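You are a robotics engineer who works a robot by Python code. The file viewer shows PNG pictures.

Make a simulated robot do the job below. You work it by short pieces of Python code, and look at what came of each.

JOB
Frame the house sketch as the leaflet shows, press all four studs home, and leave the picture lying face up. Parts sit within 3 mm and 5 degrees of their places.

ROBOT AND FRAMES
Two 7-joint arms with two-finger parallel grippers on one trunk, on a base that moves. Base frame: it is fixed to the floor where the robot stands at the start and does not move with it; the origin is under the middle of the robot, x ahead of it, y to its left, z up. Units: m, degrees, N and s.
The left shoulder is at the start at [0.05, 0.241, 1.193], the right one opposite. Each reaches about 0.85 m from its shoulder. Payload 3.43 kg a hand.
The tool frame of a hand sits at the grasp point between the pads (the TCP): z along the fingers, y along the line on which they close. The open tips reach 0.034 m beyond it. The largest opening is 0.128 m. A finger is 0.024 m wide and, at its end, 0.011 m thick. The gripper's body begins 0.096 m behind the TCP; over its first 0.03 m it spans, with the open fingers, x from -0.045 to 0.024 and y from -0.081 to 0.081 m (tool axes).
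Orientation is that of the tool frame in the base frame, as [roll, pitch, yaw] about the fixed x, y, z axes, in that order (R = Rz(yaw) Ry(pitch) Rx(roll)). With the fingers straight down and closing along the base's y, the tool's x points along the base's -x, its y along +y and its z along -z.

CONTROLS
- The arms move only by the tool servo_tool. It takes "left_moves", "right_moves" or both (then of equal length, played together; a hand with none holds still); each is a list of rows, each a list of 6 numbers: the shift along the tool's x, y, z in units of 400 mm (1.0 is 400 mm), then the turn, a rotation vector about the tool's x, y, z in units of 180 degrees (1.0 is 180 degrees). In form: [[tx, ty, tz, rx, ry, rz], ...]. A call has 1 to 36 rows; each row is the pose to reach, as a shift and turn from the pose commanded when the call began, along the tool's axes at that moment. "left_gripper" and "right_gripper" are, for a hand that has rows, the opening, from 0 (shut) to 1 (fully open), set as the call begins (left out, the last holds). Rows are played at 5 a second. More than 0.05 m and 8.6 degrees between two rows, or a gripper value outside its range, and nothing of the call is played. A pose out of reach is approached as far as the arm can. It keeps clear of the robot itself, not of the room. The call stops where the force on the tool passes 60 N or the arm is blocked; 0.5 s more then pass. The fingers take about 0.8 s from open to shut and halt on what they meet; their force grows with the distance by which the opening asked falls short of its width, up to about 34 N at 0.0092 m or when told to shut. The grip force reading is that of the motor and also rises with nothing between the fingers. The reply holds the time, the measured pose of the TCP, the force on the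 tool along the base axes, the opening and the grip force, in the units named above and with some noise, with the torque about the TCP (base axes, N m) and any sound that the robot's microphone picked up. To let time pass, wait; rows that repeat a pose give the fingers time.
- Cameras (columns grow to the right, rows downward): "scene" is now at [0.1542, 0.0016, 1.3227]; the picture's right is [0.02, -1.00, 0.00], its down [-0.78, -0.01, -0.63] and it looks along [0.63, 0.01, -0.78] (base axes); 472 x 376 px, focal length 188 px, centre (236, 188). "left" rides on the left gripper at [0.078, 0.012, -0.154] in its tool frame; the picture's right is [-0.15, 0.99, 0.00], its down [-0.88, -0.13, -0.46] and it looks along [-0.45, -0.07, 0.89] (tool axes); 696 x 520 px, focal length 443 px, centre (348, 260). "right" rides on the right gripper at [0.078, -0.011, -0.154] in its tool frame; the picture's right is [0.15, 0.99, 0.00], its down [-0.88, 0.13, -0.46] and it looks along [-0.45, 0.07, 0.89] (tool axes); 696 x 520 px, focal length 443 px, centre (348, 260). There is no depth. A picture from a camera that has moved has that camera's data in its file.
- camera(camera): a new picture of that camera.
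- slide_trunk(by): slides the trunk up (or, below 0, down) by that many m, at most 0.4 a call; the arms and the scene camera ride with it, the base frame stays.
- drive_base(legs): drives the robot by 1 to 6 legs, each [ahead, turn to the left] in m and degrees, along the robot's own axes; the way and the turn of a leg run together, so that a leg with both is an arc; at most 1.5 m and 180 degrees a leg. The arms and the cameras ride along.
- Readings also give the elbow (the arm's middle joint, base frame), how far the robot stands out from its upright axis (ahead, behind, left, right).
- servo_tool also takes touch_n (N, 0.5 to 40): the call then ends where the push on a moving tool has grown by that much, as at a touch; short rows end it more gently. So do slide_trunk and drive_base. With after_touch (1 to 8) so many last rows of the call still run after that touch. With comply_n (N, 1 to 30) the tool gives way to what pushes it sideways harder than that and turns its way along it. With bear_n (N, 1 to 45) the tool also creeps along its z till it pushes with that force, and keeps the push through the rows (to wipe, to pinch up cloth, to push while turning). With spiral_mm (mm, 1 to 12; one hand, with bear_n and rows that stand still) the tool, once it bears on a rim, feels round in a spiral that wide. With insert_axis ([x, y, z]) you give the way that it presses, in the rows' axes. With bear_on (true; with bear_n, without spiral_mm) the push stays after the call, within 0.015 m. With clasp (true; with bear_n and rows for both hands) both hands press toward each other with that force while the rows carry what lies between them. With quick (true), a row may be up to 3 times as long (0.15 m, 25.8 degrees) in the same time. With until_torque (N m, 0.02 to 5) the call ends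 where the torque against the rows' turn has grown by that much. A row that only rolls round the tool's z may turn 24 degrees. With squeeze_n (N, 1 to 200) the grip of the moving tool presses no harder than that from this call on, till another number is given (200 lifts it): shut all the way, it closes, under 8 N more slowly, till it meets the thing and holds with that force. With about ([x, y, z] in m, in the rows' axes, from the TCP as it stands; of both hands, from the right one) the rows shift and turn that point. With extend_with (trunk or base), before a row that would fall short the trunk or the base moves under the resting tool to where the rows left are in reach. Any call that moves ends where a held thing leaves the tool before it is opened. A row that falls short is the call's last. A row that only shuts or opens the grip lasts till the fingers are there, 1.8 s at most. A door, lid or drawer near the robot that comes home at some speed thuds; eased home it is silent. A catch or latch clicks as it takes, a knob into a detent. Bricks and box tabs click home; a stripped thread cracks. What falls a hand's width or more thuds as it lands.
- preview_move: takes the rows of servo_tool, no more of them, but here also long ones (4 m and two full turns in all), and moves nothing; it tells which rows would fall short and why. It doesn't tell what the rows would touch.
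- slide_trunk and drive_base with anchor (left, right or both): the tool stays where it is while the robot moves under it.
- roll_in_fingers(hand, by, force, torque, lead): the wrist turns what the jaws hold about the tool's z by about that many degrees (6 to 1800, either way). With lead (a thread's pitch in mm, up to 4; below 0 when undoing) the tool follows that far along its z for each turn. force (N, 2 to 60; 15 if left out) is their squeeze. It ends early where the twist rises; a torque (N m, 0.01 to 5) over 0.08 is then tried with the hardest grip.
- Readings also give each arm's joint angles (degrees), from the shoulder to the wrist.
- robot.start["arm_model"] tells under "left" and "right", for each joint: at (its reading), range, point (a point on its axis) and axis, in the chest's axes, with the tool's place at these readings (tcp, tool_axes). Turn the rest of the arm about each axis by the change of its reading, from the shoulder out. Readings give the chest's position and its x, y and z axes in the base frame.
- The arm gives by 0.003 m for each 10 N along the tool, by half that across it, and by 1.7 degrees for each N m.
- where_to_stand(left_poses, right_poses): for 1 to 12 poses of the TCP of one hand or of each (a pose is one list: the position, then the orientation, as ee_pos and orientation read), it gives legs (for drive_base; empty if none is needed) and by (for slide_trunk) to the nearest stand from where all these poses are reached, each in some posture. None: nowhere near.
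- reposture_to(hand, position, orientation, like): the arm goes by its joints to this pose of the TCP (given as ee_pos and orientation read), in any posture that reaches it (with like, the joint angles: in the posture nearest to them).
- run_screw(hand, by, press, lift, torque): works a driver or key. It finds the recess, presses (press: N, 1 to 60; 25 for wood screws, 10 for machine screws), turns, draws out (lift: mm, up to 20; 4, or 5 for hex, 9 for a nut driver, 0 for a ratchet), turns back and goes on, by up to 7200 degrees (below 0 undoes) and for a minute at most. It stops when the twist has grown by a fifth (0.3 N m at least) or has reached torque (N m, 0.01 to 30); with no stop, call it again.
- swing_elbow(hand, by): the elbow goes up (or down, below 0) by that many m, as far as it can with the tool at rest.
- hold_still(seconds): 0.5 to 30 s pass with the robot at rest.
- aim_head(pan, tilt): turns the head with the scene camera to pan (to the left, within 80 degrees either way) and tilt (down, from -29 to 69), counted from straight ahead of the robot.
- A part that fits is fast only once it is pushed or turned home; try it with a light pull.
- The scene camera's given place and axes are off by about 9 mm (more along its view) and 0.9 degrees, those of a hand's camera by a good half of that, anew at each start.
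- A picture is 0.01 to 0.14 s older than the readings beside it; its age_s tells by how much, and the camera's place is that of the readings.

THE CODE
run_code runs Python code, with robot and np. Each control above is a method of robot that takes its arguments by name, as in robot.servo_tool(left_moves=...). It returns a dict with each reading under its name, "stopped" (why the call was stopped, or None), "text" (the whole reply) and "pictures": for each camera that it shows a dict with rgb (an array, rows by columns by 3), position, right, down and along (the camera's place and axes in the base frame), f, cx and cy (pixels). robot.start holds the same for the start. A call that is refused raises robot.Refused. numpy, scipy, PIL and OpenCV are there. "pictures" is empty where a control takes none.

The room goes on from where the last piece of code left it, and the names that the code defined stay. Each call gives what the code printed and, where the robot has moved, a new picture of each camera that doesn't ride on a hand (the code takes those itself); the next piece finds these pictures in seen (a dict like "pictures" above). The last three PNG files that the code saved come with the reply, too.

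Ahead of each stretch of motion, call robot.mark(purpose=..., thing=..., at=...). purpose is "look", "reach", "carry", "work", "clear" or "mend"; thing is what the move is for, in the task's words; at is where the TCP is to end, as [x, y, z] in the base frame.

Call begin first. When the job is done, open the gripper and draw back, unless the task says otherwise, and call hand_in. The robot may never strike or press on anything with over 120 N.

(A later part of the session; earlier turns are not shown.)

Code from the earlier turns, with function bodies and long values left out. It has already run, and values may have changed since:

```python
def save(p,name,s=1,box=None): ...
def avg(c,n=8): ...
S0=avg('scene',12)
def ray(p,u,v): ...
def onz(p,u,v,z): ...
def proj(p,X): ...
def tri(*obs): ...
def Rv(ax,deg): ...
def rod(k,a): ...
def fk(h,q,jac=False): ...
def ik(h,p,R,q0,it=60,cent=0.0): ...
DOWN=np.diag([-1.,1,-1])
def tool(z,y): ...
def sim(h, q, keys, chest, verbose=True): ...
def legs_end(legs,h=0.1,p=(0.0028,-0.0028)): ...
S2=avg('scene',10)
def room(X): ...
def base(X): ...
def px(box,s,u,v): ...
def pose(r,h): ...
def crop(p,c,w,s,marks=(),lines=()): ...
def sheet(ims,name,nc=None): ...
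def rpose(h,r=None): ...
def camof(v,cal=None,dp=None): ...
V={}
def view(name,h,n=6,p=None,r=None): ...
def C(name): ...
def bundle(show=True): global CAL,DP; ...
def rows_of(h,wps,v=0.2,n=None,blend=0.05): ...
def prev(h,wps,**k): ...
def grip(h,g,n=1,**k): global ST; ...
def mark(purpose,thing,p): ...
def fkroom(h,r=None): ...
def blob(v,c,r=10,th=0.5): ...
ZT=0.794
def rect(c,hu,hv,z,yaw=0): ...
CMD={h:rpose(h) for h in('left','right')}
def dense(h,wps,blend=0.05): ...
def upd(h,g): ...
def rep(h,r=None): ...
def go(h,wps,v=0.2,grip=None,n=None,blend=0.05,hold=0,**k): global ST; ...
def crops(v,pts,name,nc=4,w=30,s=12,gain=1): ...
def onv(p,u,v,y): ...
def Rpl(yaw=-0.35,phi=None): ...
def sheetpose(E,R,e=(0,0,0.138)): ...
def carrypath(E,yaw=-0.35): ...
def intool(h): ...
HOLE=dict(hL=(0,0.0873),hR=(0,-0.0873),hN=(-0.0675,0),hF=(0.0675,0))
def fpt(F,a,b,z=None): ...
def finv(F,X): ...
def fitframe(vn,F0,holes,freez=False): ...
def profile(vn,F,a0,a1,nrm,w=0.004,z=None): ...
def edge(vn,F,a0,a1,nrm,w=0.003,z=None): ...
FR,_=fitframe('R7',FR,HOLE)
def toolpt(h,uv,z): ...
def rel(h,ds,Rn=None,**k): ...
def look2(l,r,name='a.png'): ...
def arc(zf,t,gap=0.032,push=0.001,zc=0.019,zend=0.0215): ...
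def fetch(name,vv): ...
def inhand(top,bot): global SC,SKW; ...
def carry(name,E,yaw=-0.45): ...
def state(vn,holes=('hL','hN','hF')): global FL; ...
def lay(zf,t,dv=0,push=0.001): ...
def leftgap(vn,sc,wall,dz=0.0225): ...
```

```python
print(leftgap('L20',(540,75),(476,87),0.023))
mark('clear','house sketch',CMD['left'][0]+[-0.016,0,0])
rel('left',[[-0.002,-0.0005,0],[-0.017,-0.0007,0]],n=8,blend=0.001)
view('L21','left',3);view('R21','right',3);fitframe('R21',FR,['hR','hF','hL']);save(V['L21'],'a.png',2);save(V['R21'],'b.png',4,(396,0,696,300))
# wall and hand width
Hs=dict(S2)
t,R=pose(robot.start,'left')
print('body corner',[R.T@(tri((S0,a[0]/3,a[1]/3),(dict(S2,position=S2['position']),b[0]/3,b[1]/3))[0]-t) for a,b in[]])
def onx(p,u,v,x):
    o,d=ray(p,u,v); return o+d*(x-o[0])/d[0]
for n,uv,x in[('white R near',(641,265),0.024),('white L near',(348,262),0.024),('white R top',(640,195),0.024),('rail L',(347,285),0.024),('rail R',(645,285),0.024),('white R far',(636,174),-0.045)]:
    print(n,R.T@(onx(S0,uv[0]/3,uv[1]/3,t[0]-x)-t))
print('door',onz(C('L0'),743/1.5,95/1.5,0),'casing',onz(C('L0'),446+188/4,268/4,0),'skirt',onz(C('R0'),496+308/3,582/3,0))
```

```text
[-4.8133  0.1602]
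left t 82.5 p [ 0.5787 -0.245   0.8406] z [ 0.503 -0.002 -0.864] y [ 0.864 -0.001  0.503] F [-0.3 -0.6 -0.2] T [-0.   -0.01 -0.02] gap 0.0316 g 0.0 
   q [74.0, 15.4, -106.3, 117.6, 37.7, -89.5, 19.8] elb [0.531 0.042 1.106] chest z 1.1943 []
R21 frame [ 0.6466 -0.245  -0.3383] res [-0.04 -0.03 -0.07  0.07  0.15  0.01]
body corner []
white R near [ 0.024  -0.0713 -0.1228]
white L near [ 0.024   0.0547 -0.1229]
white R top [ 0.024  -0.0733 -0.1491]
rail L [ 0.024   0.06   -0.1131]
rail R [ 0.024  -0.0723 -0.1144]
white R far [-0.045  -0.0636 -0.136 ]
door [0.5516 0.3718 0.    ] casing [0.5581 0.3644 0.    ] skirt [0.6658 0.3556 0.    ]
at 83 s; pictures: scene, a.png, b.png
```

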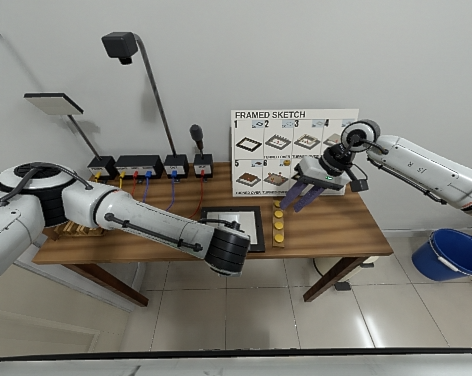

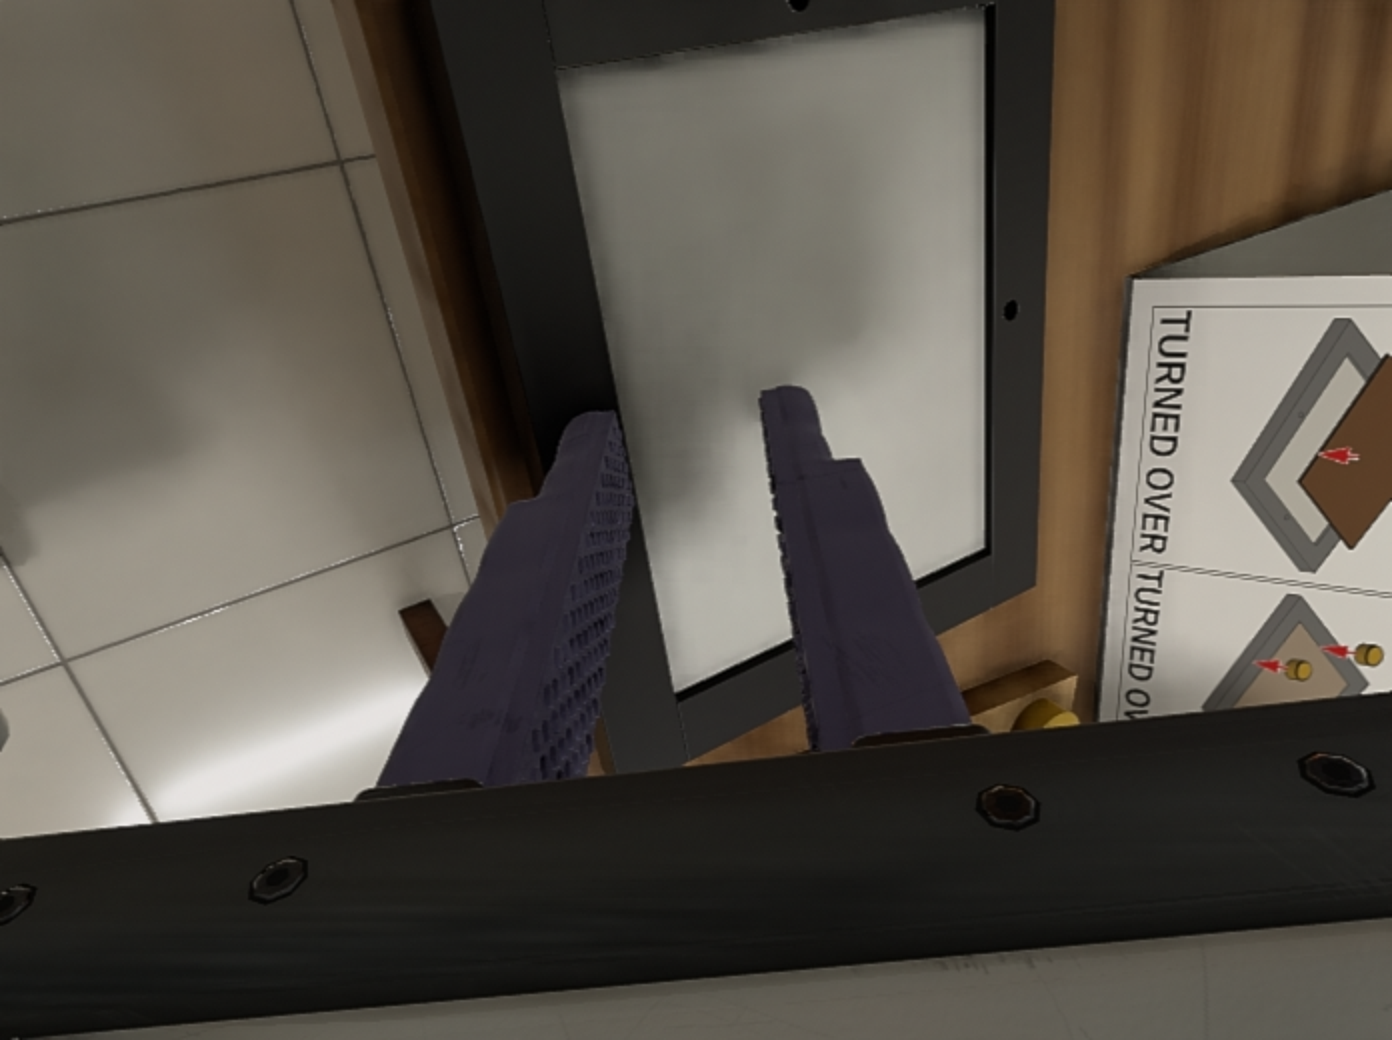

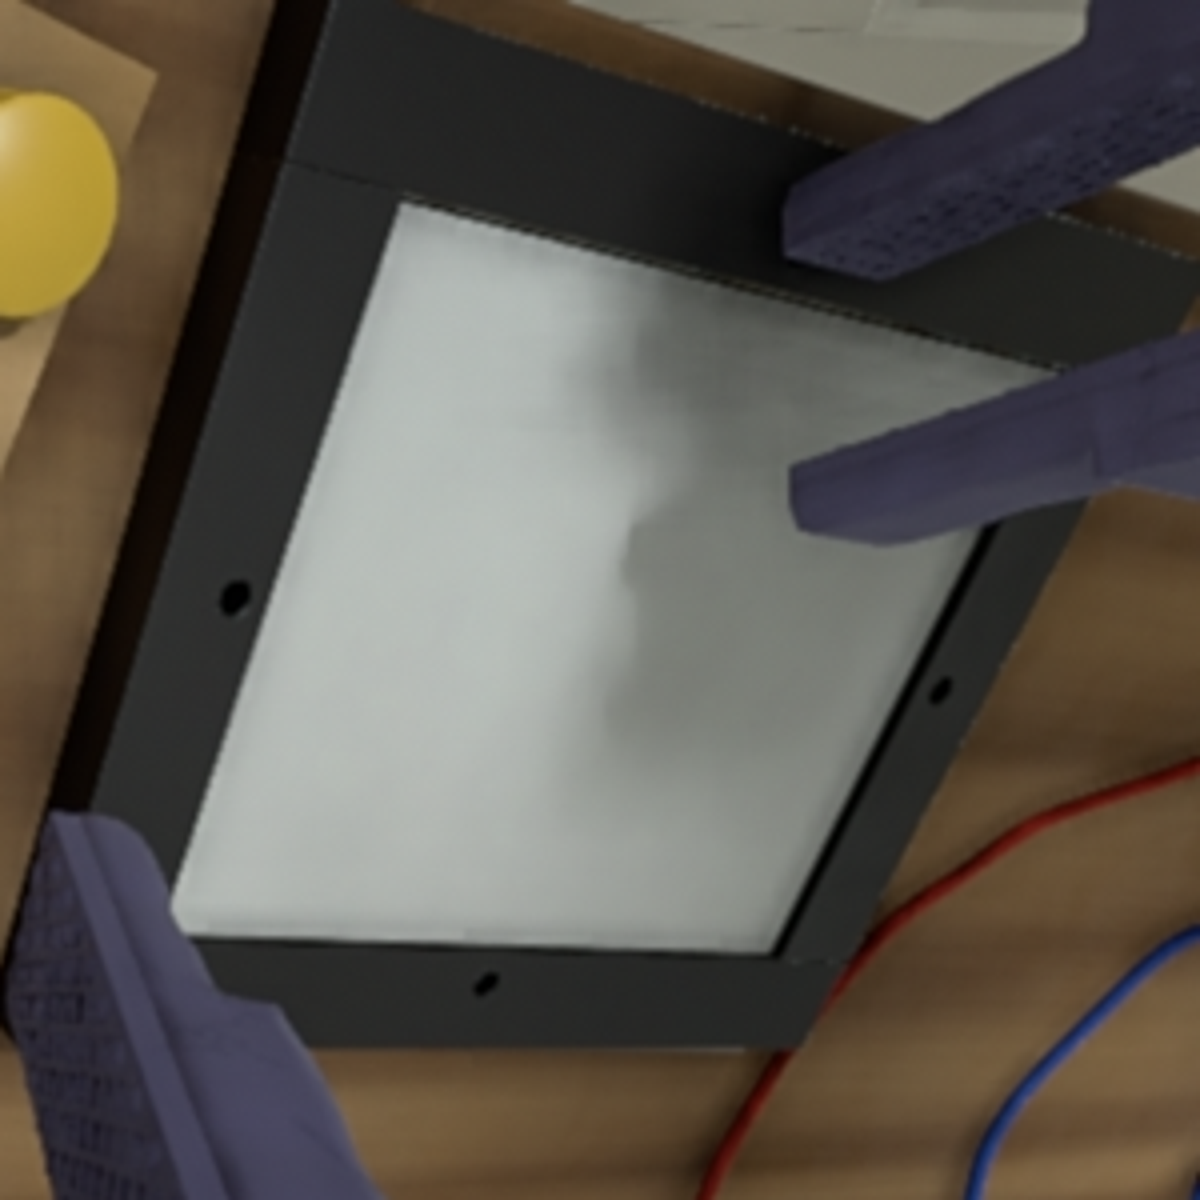

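```python
def big(v,box,s,name,gain=1.4):
    a=V[v]['rgb'] if isinstance(v,str) else v['rgb']
    save(np.clip(255*(a/255.)**(1/gain),0,255).astype(np.uint8),name,s,box)
big('R0',(570,170,650,310),8,'a.png');big('L0',(480,50,560,180),8,'b.png')
S3=avg('scene',16);big(S3,(0,60,140,300),5,'c.png',1)
```

```text
at 83 s; pictures: a.png, b.png, c.png
```

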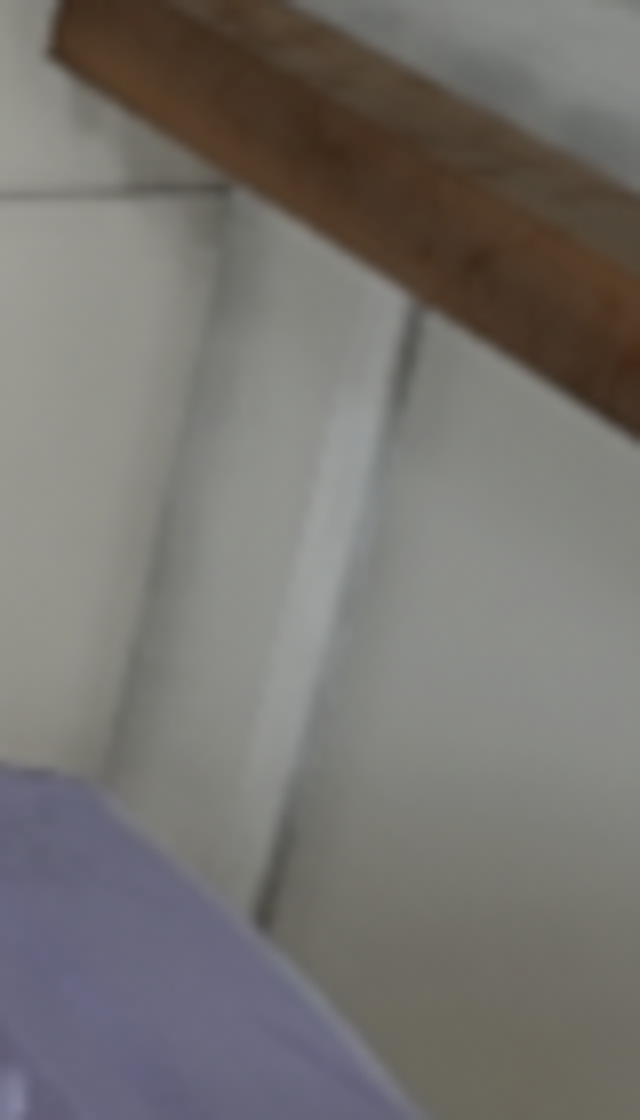

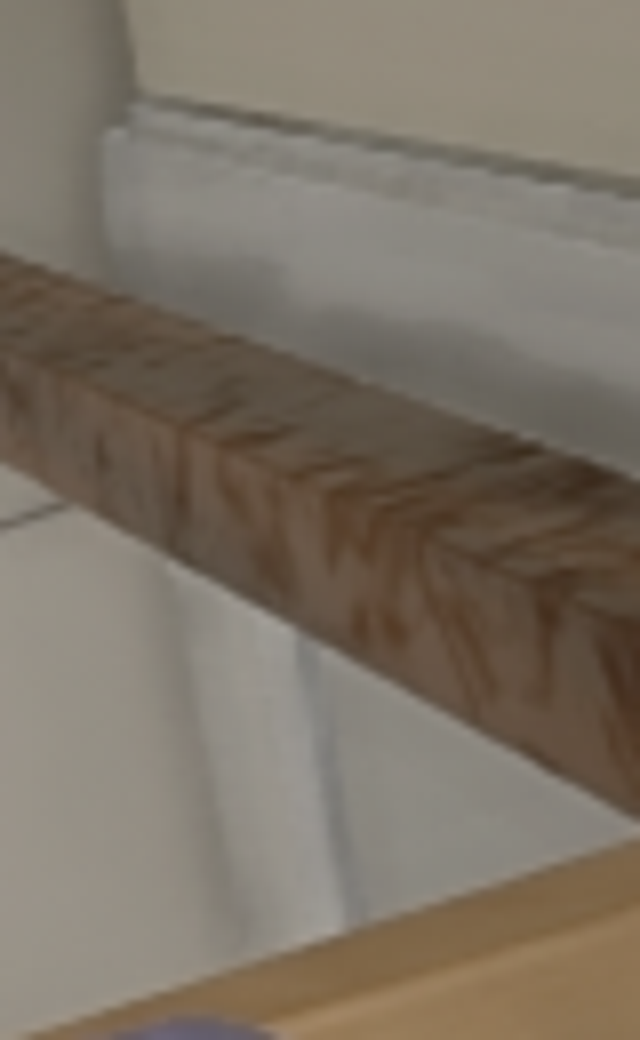

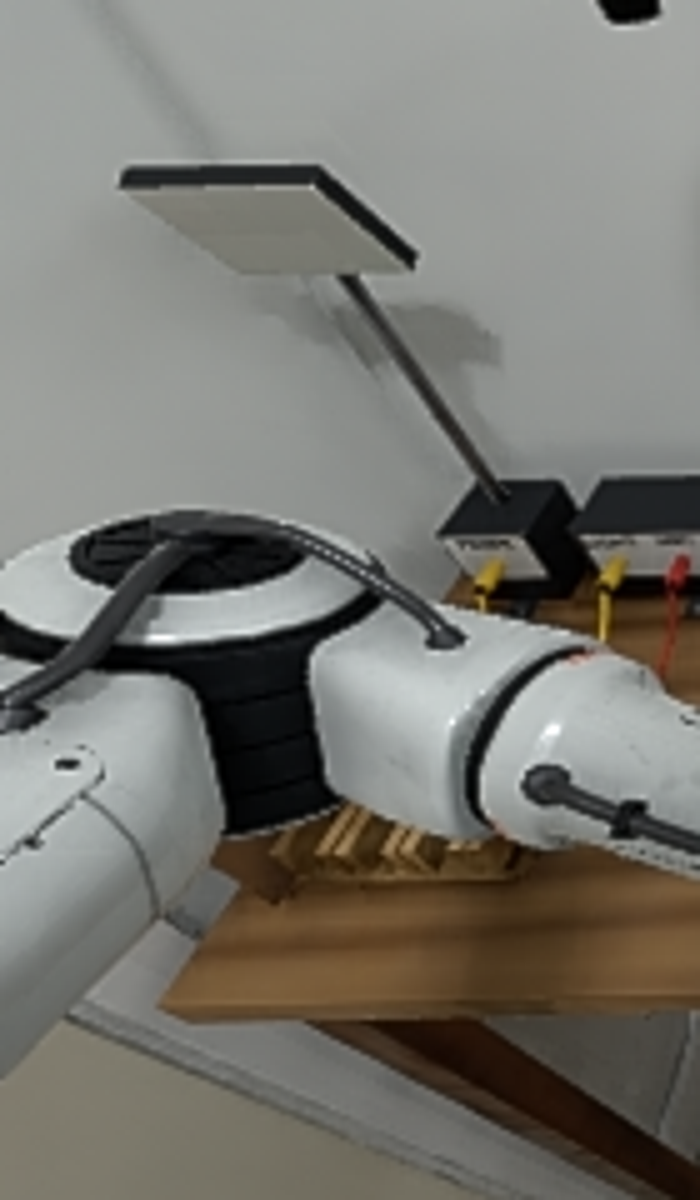

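```python
def plane(c,a,b):
    o,d1=ray(c,*a);_,d2=ray(c,*b);n=np.cross(d1,d2);n/=np.linalg.norm(n);return n,n@o
def line2(A,B,u=0.75):
    (n1,k1),(n2,k2)=A,B;return np.linalg.solve(np.array([n1,n2,[1,0,0]]),[k1,k2,u])
r0=(570,170);l0=(480,50)
print('top',line2(plane(C('R0'),px(r0,8,420,310),px(r0,8,265,925)),plane(C('L0'),px(l0,8,310,640),px(l0,8,360,920))))
print('bottom',line2(plane(C('R0'),px(r0,8,230,190),px(r0,8,112,775)),plane(C('L0'),px(l0,8,168,562),px(l0,8,228,960))))
print('table corner',onz(C('L0'),446+962/4,493/4,0.78),onz(C('L0'),446+968/4,830/4,0.78))
print('casing',onz(C('L0'),*px(l0,8,103,130),0),onz(C('L0'),*px(l0,8,137,97),0))
```

```text
top [0.75   0.3736 0.0911]
bottom [0.75   0.3552 0.0038]
table corner [0.558  0.3423 0.78  ] [0.6542 0.3425 0.78  ]
casing [0.5562 0.3645 0.    ] [0.5503 0.3766 0.    ]
at 83 s; pictures: none, as the robot has not moved
```

```python
RB=Rv([1,0,0],1.5)@DOWN;pB=np.array([0.6932,0.3002,0.7895])-RB[:,2]*0.138;print(pB)
mark('reach','back board',pB)
p,R=CMD['left']
go('left',[(p+[0,0.01,0.05],R),([0.68,0.10,1.0],Rv([0,0,1],-10)@DOWN),([0.6932,0.28,0.995],RB),([0.6932,0.291,0.962],RB)],v=0.18,blend=0.06)
go('left',[(pB,RB)],n=8,touch_n=3)
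view('L22','left',3);save(V['L22'],'a.png',1.5)
```

```text
[0.6932 0.2966 0.9275]
left t 87.6 p [0.696  0.2907 0.9632] z [-0.005  0.028 -1.   ] y [0.009 1.    0.028] F [0.1 0.2 0.8] T [ 0.05 -0.02 -0.01] gap 0.0316 g 0.0 
   q [84.3, 62.9, -79.1, 59.3, 83.2, -93.9, -3.8] elb [0.402 0.246 1.18 ] chest z 1.1933 []
left t 89.6 p [0.6942 0.2977 0.9288] z [-0.    0.03 -1.  ] y [-0.002  1.     0.03 ] F [-0.5 -0.3 -0.8] T [0.05 0.   0.03] gap 0.0316 g 0.0 
   q [79.9, 63.2, -79.1, 58.7, 83.5, -89.2, -4.1] elb [0.398 0.25  1.17 ] chest z 1.1933 []
at 90 s; pictures: scene, a.png
```

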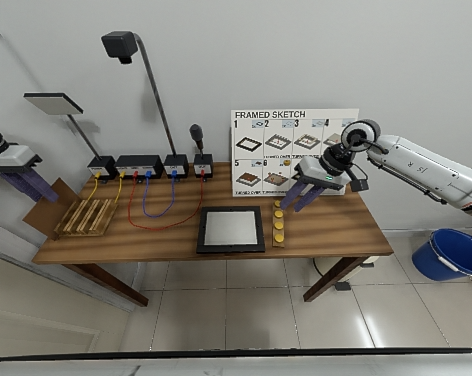

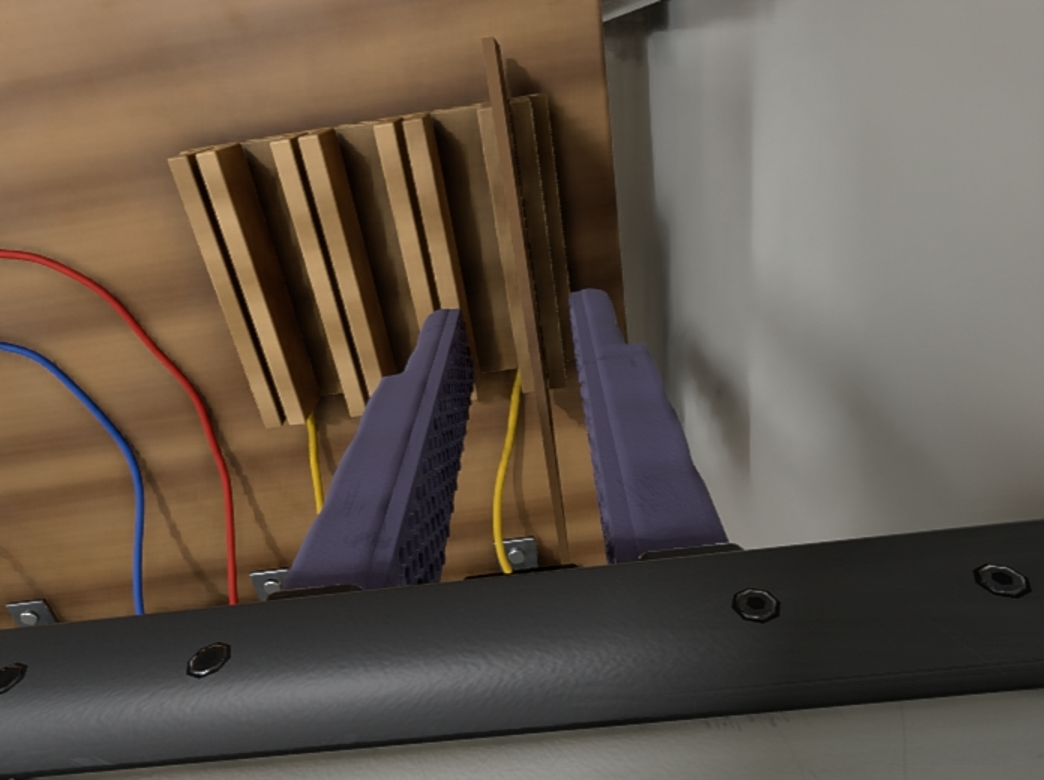

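```python
grip('left',0.0)
view('L23','left');save(V['L23'],'a.png',1.5)
q=proj(intool('left'),[[0.08,0,0.018],[0.08,0,0.138]]);crops('L23',q,'b.png',2,s=16)
```

```text
left t 90.3 p [0.6942 0.298  0.9287] z [-0.     0.031 -1.   ] y [-0.002  1.     0.031] F [0.3 0.5 0.4] T [ 0.1  -0.01 -0.01] gap 0.0017 g 34.2 
   q [79.9, 63.1, -79.1, 58.8, 83.4, -89.1, -4.1] elb [0.398 0.25  1.17 ] chest z 1.1933 []
L23 [(312.0, 30.9), (329.4, 32.8)]
at 90 s; pictures: scene, a.png, b.png
```

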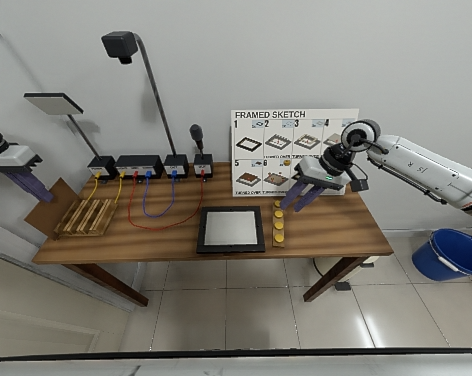

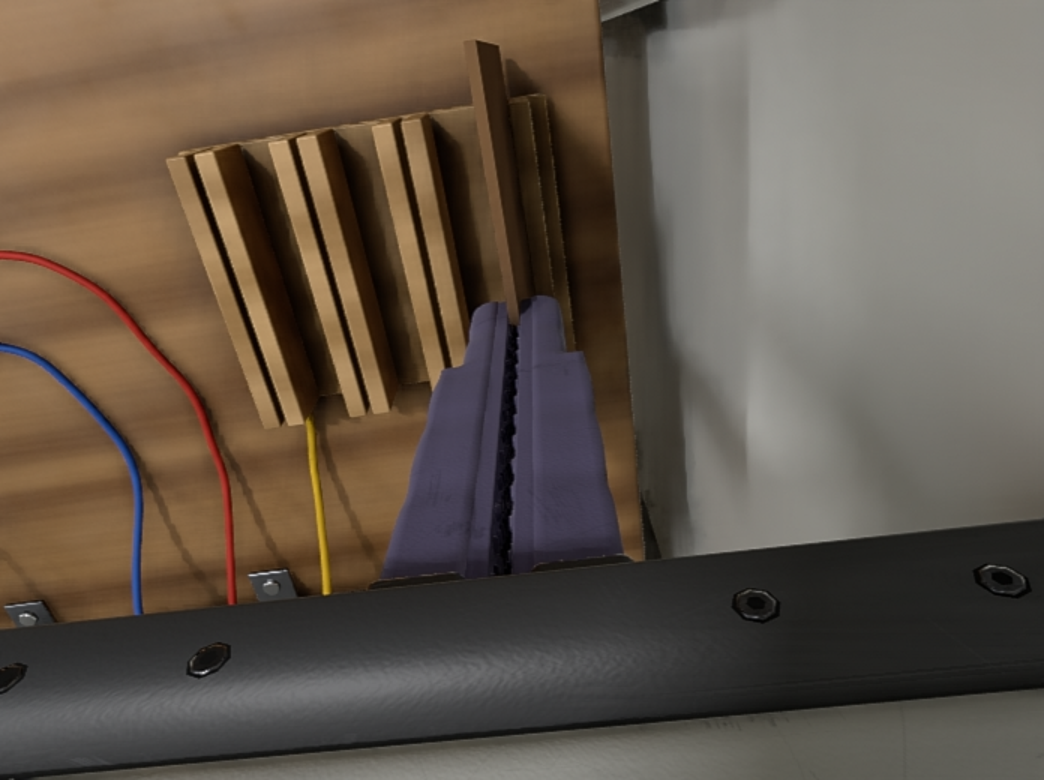

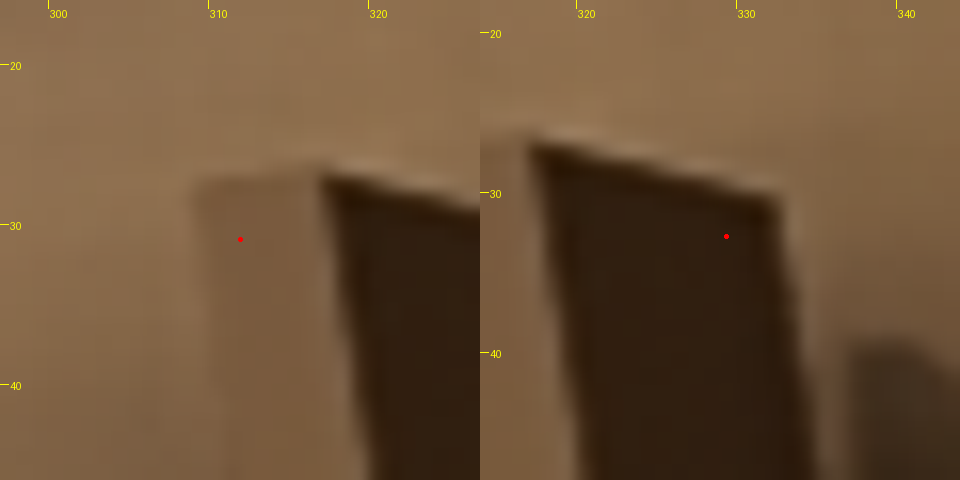

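```python
inhand((312.9,26.8),(330.1,30.6));SC=toolpt('left',(330.1,30.6),0.139)
Rs=Rv([0,1,0],SKW);R=Rpl(-0.5)@Rs.T;e=SC-Rs@[0.08,0,0];p=CMD['left'][0];E=np.array([0.7022,-0.2440,0.7990])
W=[([p[0],p[1]-0.0035,1.02],CMD['left'][1]),([0.68,0.05,1.03],Rv([0,0,1],-40)@DOWN),sheetpose(E+[0,0.005,0.06],R,e),sheetpose(E,R,e)]
mark('carry','back board',W[-1][0]);go('left',W,v=0.16,blend=0.05,hold=1)
view('L24','left');A,B,g=state('L24');view('R24','right',3);fitframe('R24',FR,HOLE);look2('L24','R24');print(CMD['left'][0])
```

```text
corner [0.0811 0.0006 0.138 ] skew -0.16030538528214774
left t 96.0 p [ 0.6348 -0.2455  0.9171] z [ 0.502 -0.002 -0.865] y [ 0.865 -0.007  0.502] F [-0.1 -0.1 -0.5] T [-0.02  0.04 -0.02] gap 0.0017 g 34.4 
   q [82.1, 17.6, -96.5, 113.9, 49.7, -89.4, 8.9] elb [0.535 0.056 1.15 ] chest z 1.1961 []
L24 frame [ 0.6476 -0.2434 -0.4421] res [-0.07  0.   -0.04 -0.02  0.16  0.04]
left wall [0.0803 0.0809] corner L [57.3534 79.1839  3.2686] corner R [ 57.2466 -80.816    3.3767] gap mm 0.8160905824547843
R24 frame [ 0.6466 -0.2447 -0.3275] res [-0.11 -0.14  0.22  0.14  0.09 -0.18 -0.25  0.21]
[ 0.6331 -0.2451  0.9184]
at 96 s; pictures: scene, a.png
```

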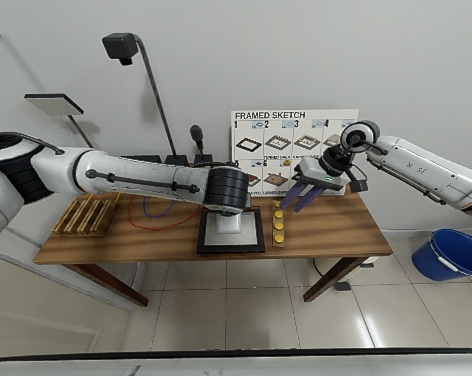

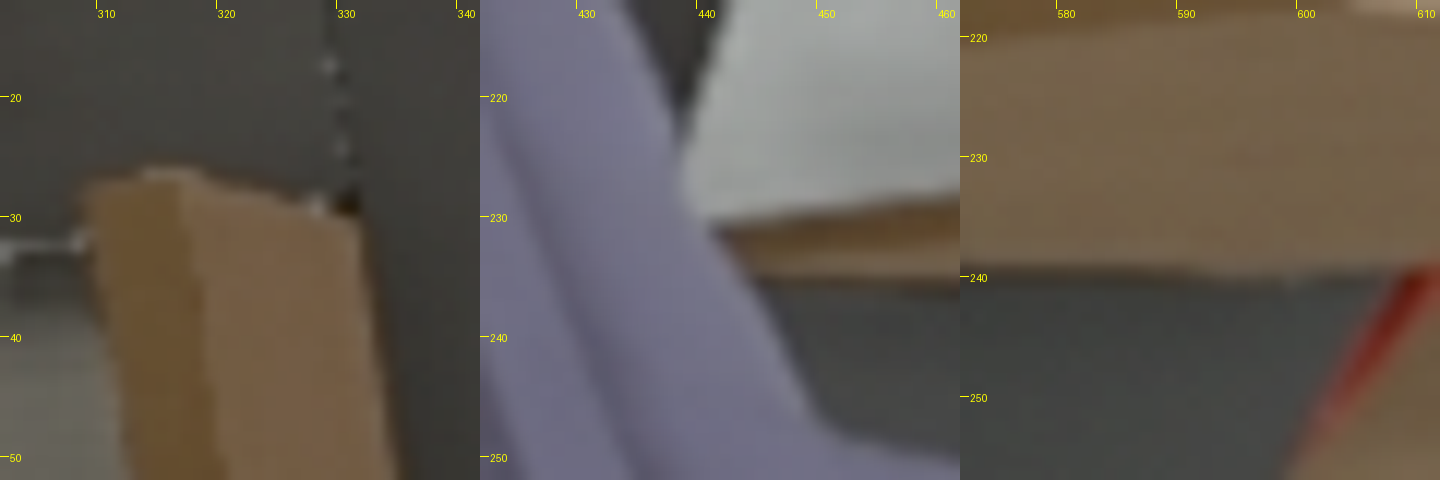

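```python
rel('left',[[-0.0006,-0.0003,-0.0015],[-0.0006,-0.0003,-0.0062],[0.0018,-0.0003,-0.0066]],n=8,blend=0.001,touch_n=2.5)
view('L25','left');A,B,g=state('L25');view('R25','right',3);fitframe('R25',FR,HOLE);look2('L25','R25')
```

```text
left t 97.7 p [ 0.6321 -0.2462  0.9141] z [ 0.507 -0.008 -0.862] y [ 0.862 -0.003  0.508] F [-0.3 -0.1  1.6] T [-0.15 -0.06  0.01] gap 0.0017 g 34.4 
   q [81.5, 17.7, -97.1, 114.4, 48.4, -89.2, 9.7] elb [0.536 0.053 1.148] chest z 1.1961 ["stopped in row 6 (left hand): the force on the tool changed by as much as was asked; the commanded pose now lies on the row's line, as far along as the tool got"]
L25 frame [ 0.6471 -0.244  -0.4324] res [-0.13  0.39  0.27 -0.46 -0.34 -0.07]
left wall [0.0806 0.0812] corner L [56.0046 78.1946  0.1969] corner R [ 55.868  -81.8007   1.4204] gap mm 1.8054361251367834
R25 frame [ 0.6466 -0.2449 -0.3322] res [-0.08  0.03  0.05  0.13  0.09 -0.17 -0.07  0.04]
at 98 s; pictures: scene, a.png
```

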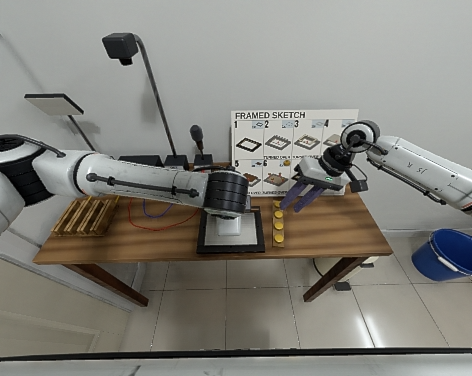

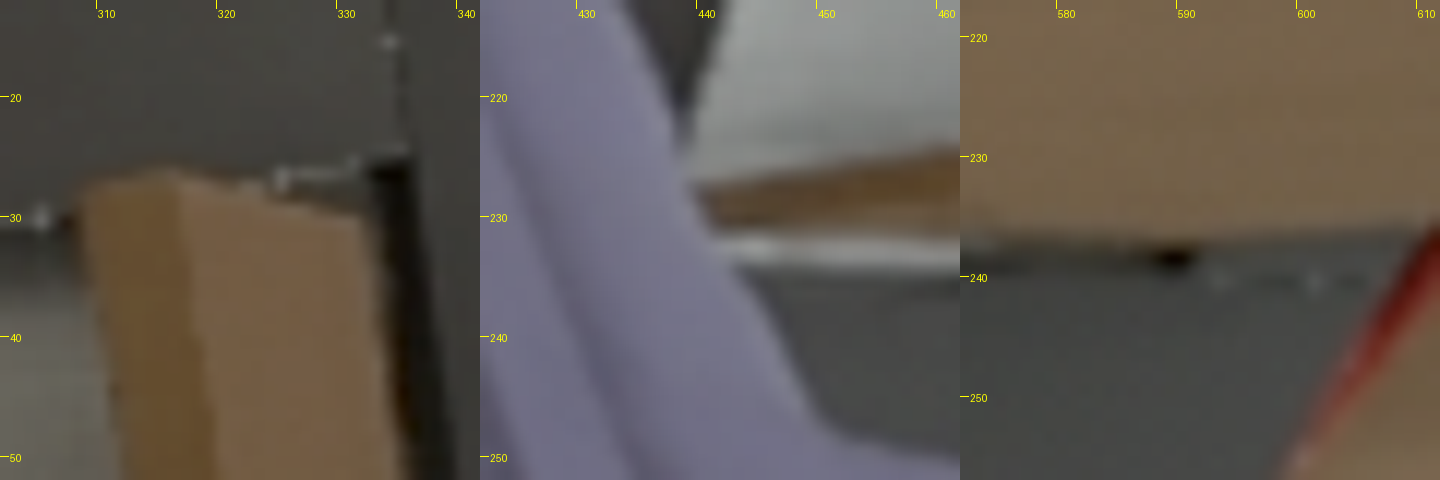

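```python
rel('left',[[0,0.0016,0],[0.0003,0.0016,-0.0032],[0.0025,0.0016,-0.0036]],n=8,blend=0.0005,touch_n=2.5)
view('L26','left');A,B,g=state('L26');view('R26','right',3);fitframe('R26',FR,HOLE);look2('L26','R26')
```

```text
left t 99.8 p [ 0.6336 -0.2448  0.9115] z [ 0.502 -0.002 -0.865] y [ 0.865 -0.007  0.502] F [0.7 0.3 1.1] T [-0.08 -0.04 -0.02] gap 0.0017 g 33.7 
   q [81.3, 17.7, -97.1, 113.9, 48.6, -89.1, 9.2] elb [0.537 0.052 1.149] chest z 1.196 ["stopped in row 8 (left hand): the force on the tool changed by as much as was asked; the commanded pose now lies on the row's line, as far along as the tool got"]
L26 frame [ 0.6478 -0.2434 -0.3955] res [-0.13  0.55  0.25 -0.57 -0.35 -0.16]
left wall [0.0803 0.0799] corner L [56.0049 79.8037 -2.3314] corner R [ 55.7678 -80.1961  -2.2233] gap mm 0.19633758463873108
R26 frame [ 0.6466 -0.2449 -0.3698] res [ 0.05  0.09 -0.13  0.15  0.23 -0.19 -0.1   0.04]
at 100 s; pictures: scene, a.png
```

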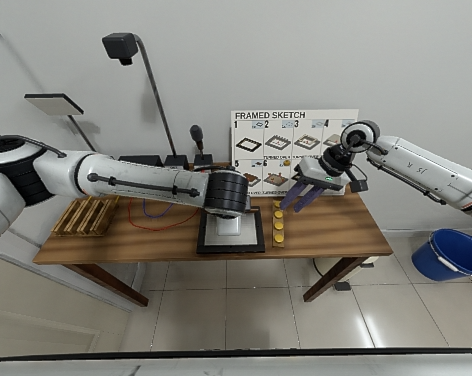

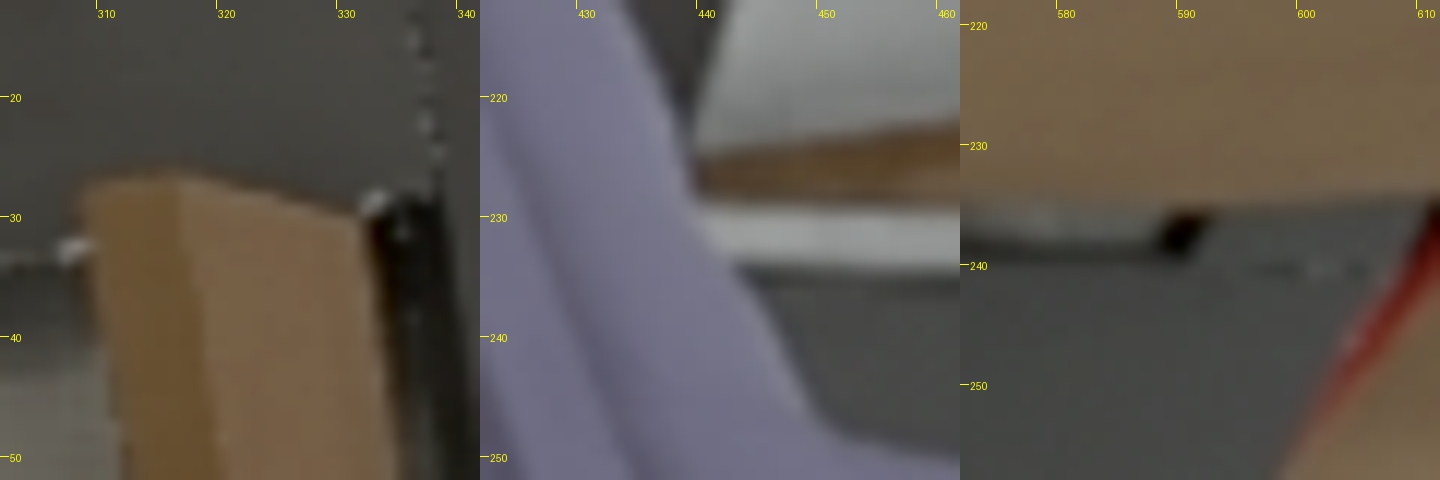

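```python
rel('left',[0.0036,0,0.0003],n=3)
view('L27','left',3);A,B,g=state('L27')
W=arc(ZT-0.003,0.003,push=0.0015,zc=0.020,zend=0.0207)
grip('left',0.032);go('left',W,v=0.05,blend=0.004)
view('L28','left',3);view('R28','right',3);fitframe('R28',FR,['hR','hF']);big('L28',None,2,'a.png',1.2);save(V['R28'],'b.png',4,(396,0,696,300))
```

```text
left t 100.8 p [ 0.6368 -0.2437  0.911 ] z [ 0.501 -0.004 -0.865] y [ 0.865 -0.008  0.502] F [-0.9 -0.4  1.7] T [-0.17 -0.06 -0.06] gap 0.0017 g 33.8 
   q [81.3, 17.8, -97.1, 113.4, 48.6, -88.7, 8.6] elb [0.537 0.052 1.149] chest z 1.1961 []
L27 frame [ 0.6481 -0.2426 -0.4162] res [-0.14  0.39  0.13 -0.42 -0.11 -0.08]
left wall [0.0803 0.0799] corner L [58.9699 79.7388 -2.9731] corner R [ 58.5113 -80.2601  -2.5858] gap mm 0.26122688728387466
left t 101.8 p [ 0.636  -0.2447  0.9099] z [ 0.502 -0.003 -0.865] y [ 0.865 -0.008  0.502] F [ 0.  -0.9 -0.1] T [-0.02 -0.04 -0.01] gap 0.0318 g 0.1 
   q [81.2, 17.9, -97.2, 113.3, 48.5, -88.5, 8.6] elb [0.537 0.054 1.148] chest z 1.196 []
left t 104.1 p [ 0.5947 -0.2429  0.8372] z [ 0.501 -0.004 -0.865] y [ 0.865 -0.008  0.502] F [ 0.   0.7 -0.2] T [-0.01  0.   -0.01] gap 0.0318 g 0.5 
   q [72.9, 16.4, -104.6, 115.0, 37.3, -87.8, 16.1] elb [0.529 0.047 1.104] chest z 1.1961 []
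R28 frame [ 0.6466 -0.2448 -0.3608] res [-0.08 -0.09  0.12  0.13]
at 104 s; pictures: scene, a.png, b.png
```

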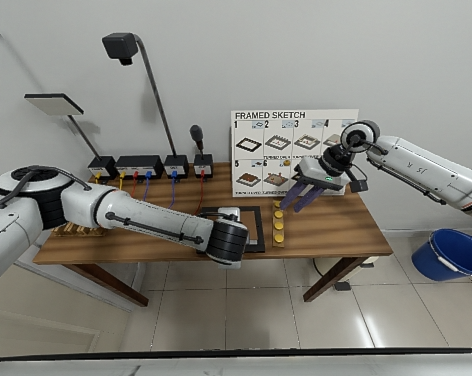

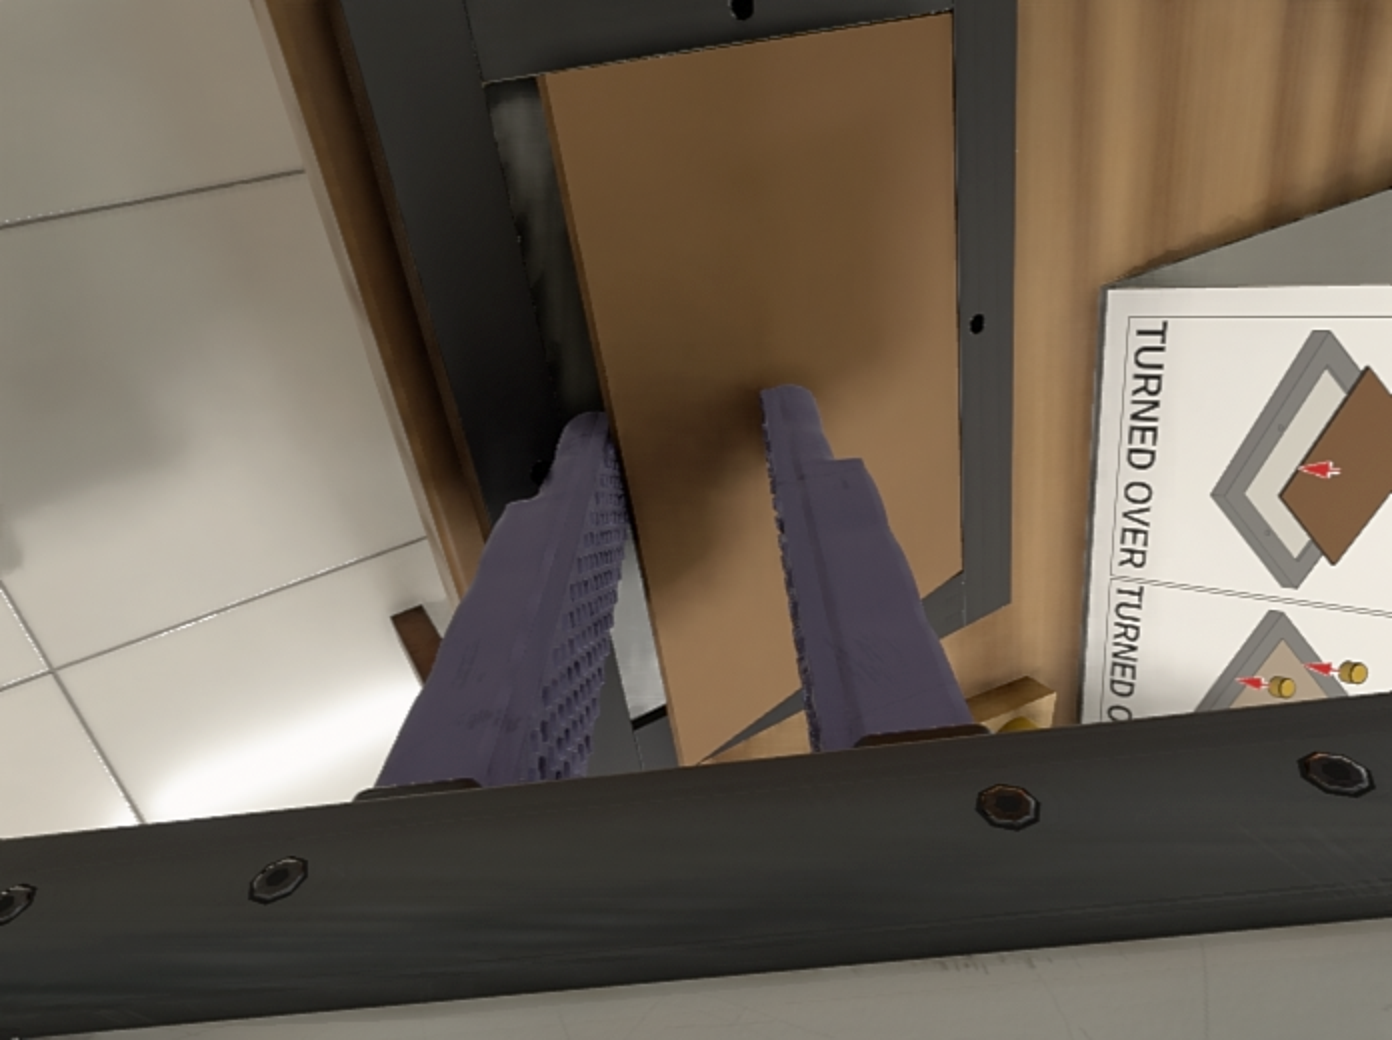

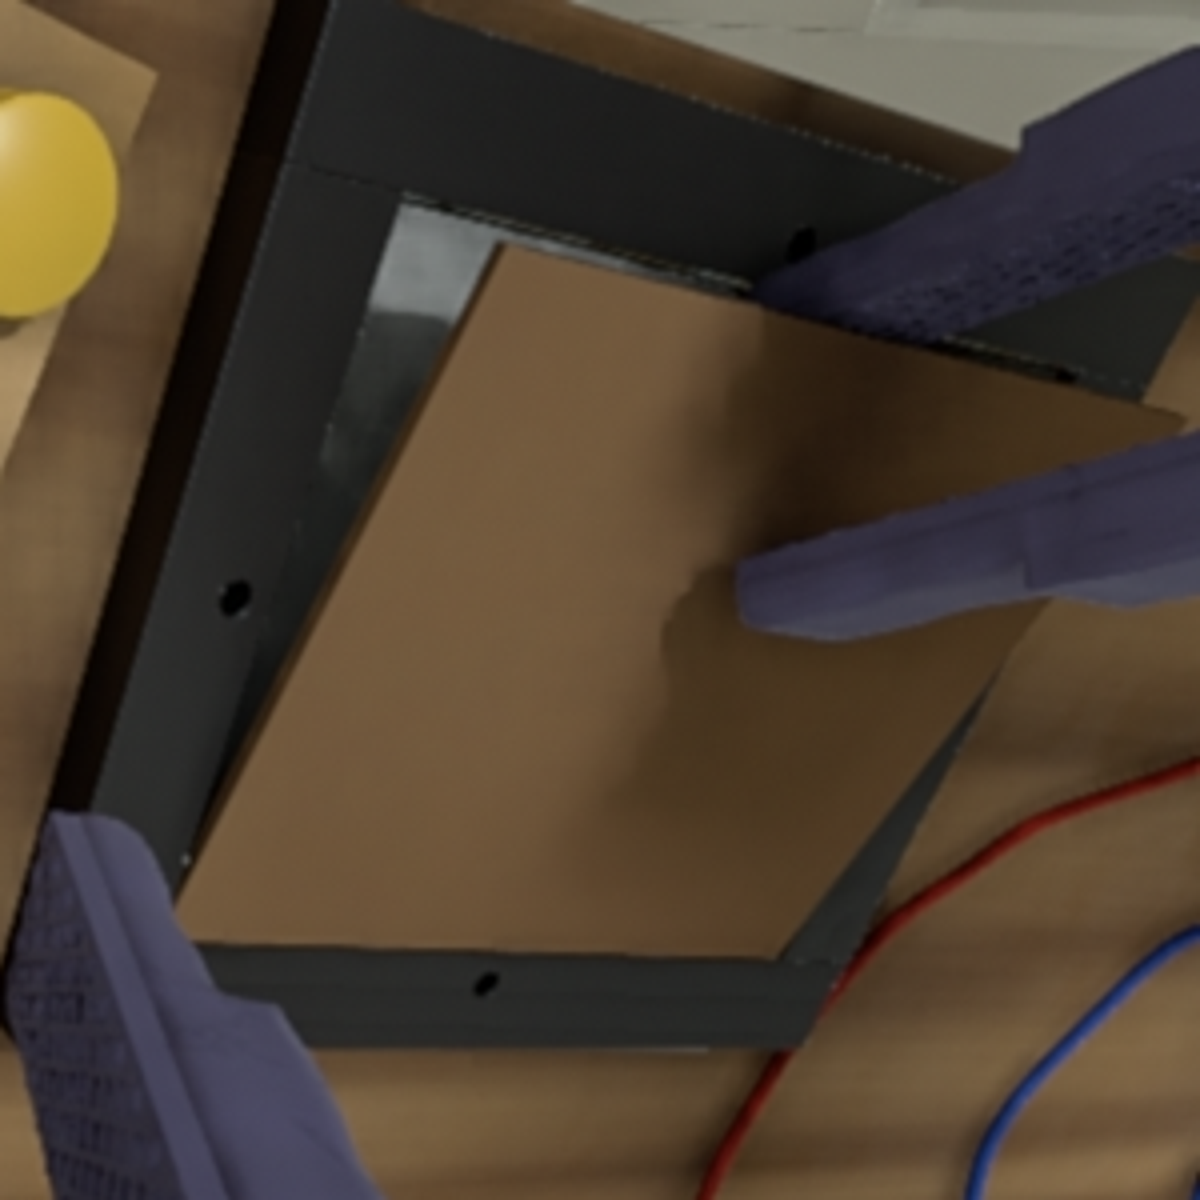

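```python
print(leftgap('L28',(537,75),(484,84),0.0205))
mark('clear','back board',CMD['left'][0]+[-0.016,0,0])
rel('left',[[-0.002,-0.0002,0.0003],[-0.017,-0.0003,0.001]],n=8,blend=0.001)
view('L29','left',3);view('R29','right',3);fitframe('R29',FR,['hR','hF','hL']);big('L29',None,2,'a.png',1.2);save(V['R29'],'b.png',4,(396,0,696,300))
```

```text
[-3.3619  0.3822]
left t 105.9 p [ 0.5791 -0.2443  0.8406] z [ 0.501 -0.004 -0.865] y [ 0.865 -0.008  0.502] F [-0.5 -0.1 -0.4] T [-0.01 -0.02 -0.02] gap 0.0318 g 0.0 
   q [72.2, 15.9, -104.9, 117.6, 36.6, -90.3, 18.2] elb [0.528 0.044 1.099] chest z 1.1961 []
R29 frame [ 0.6466 -0.2449 -0.3173] res [-0.12 -0.11  0.02  0.18  0.19  0.02]
at 106 s; pictures: scene, a.png, b.png
```

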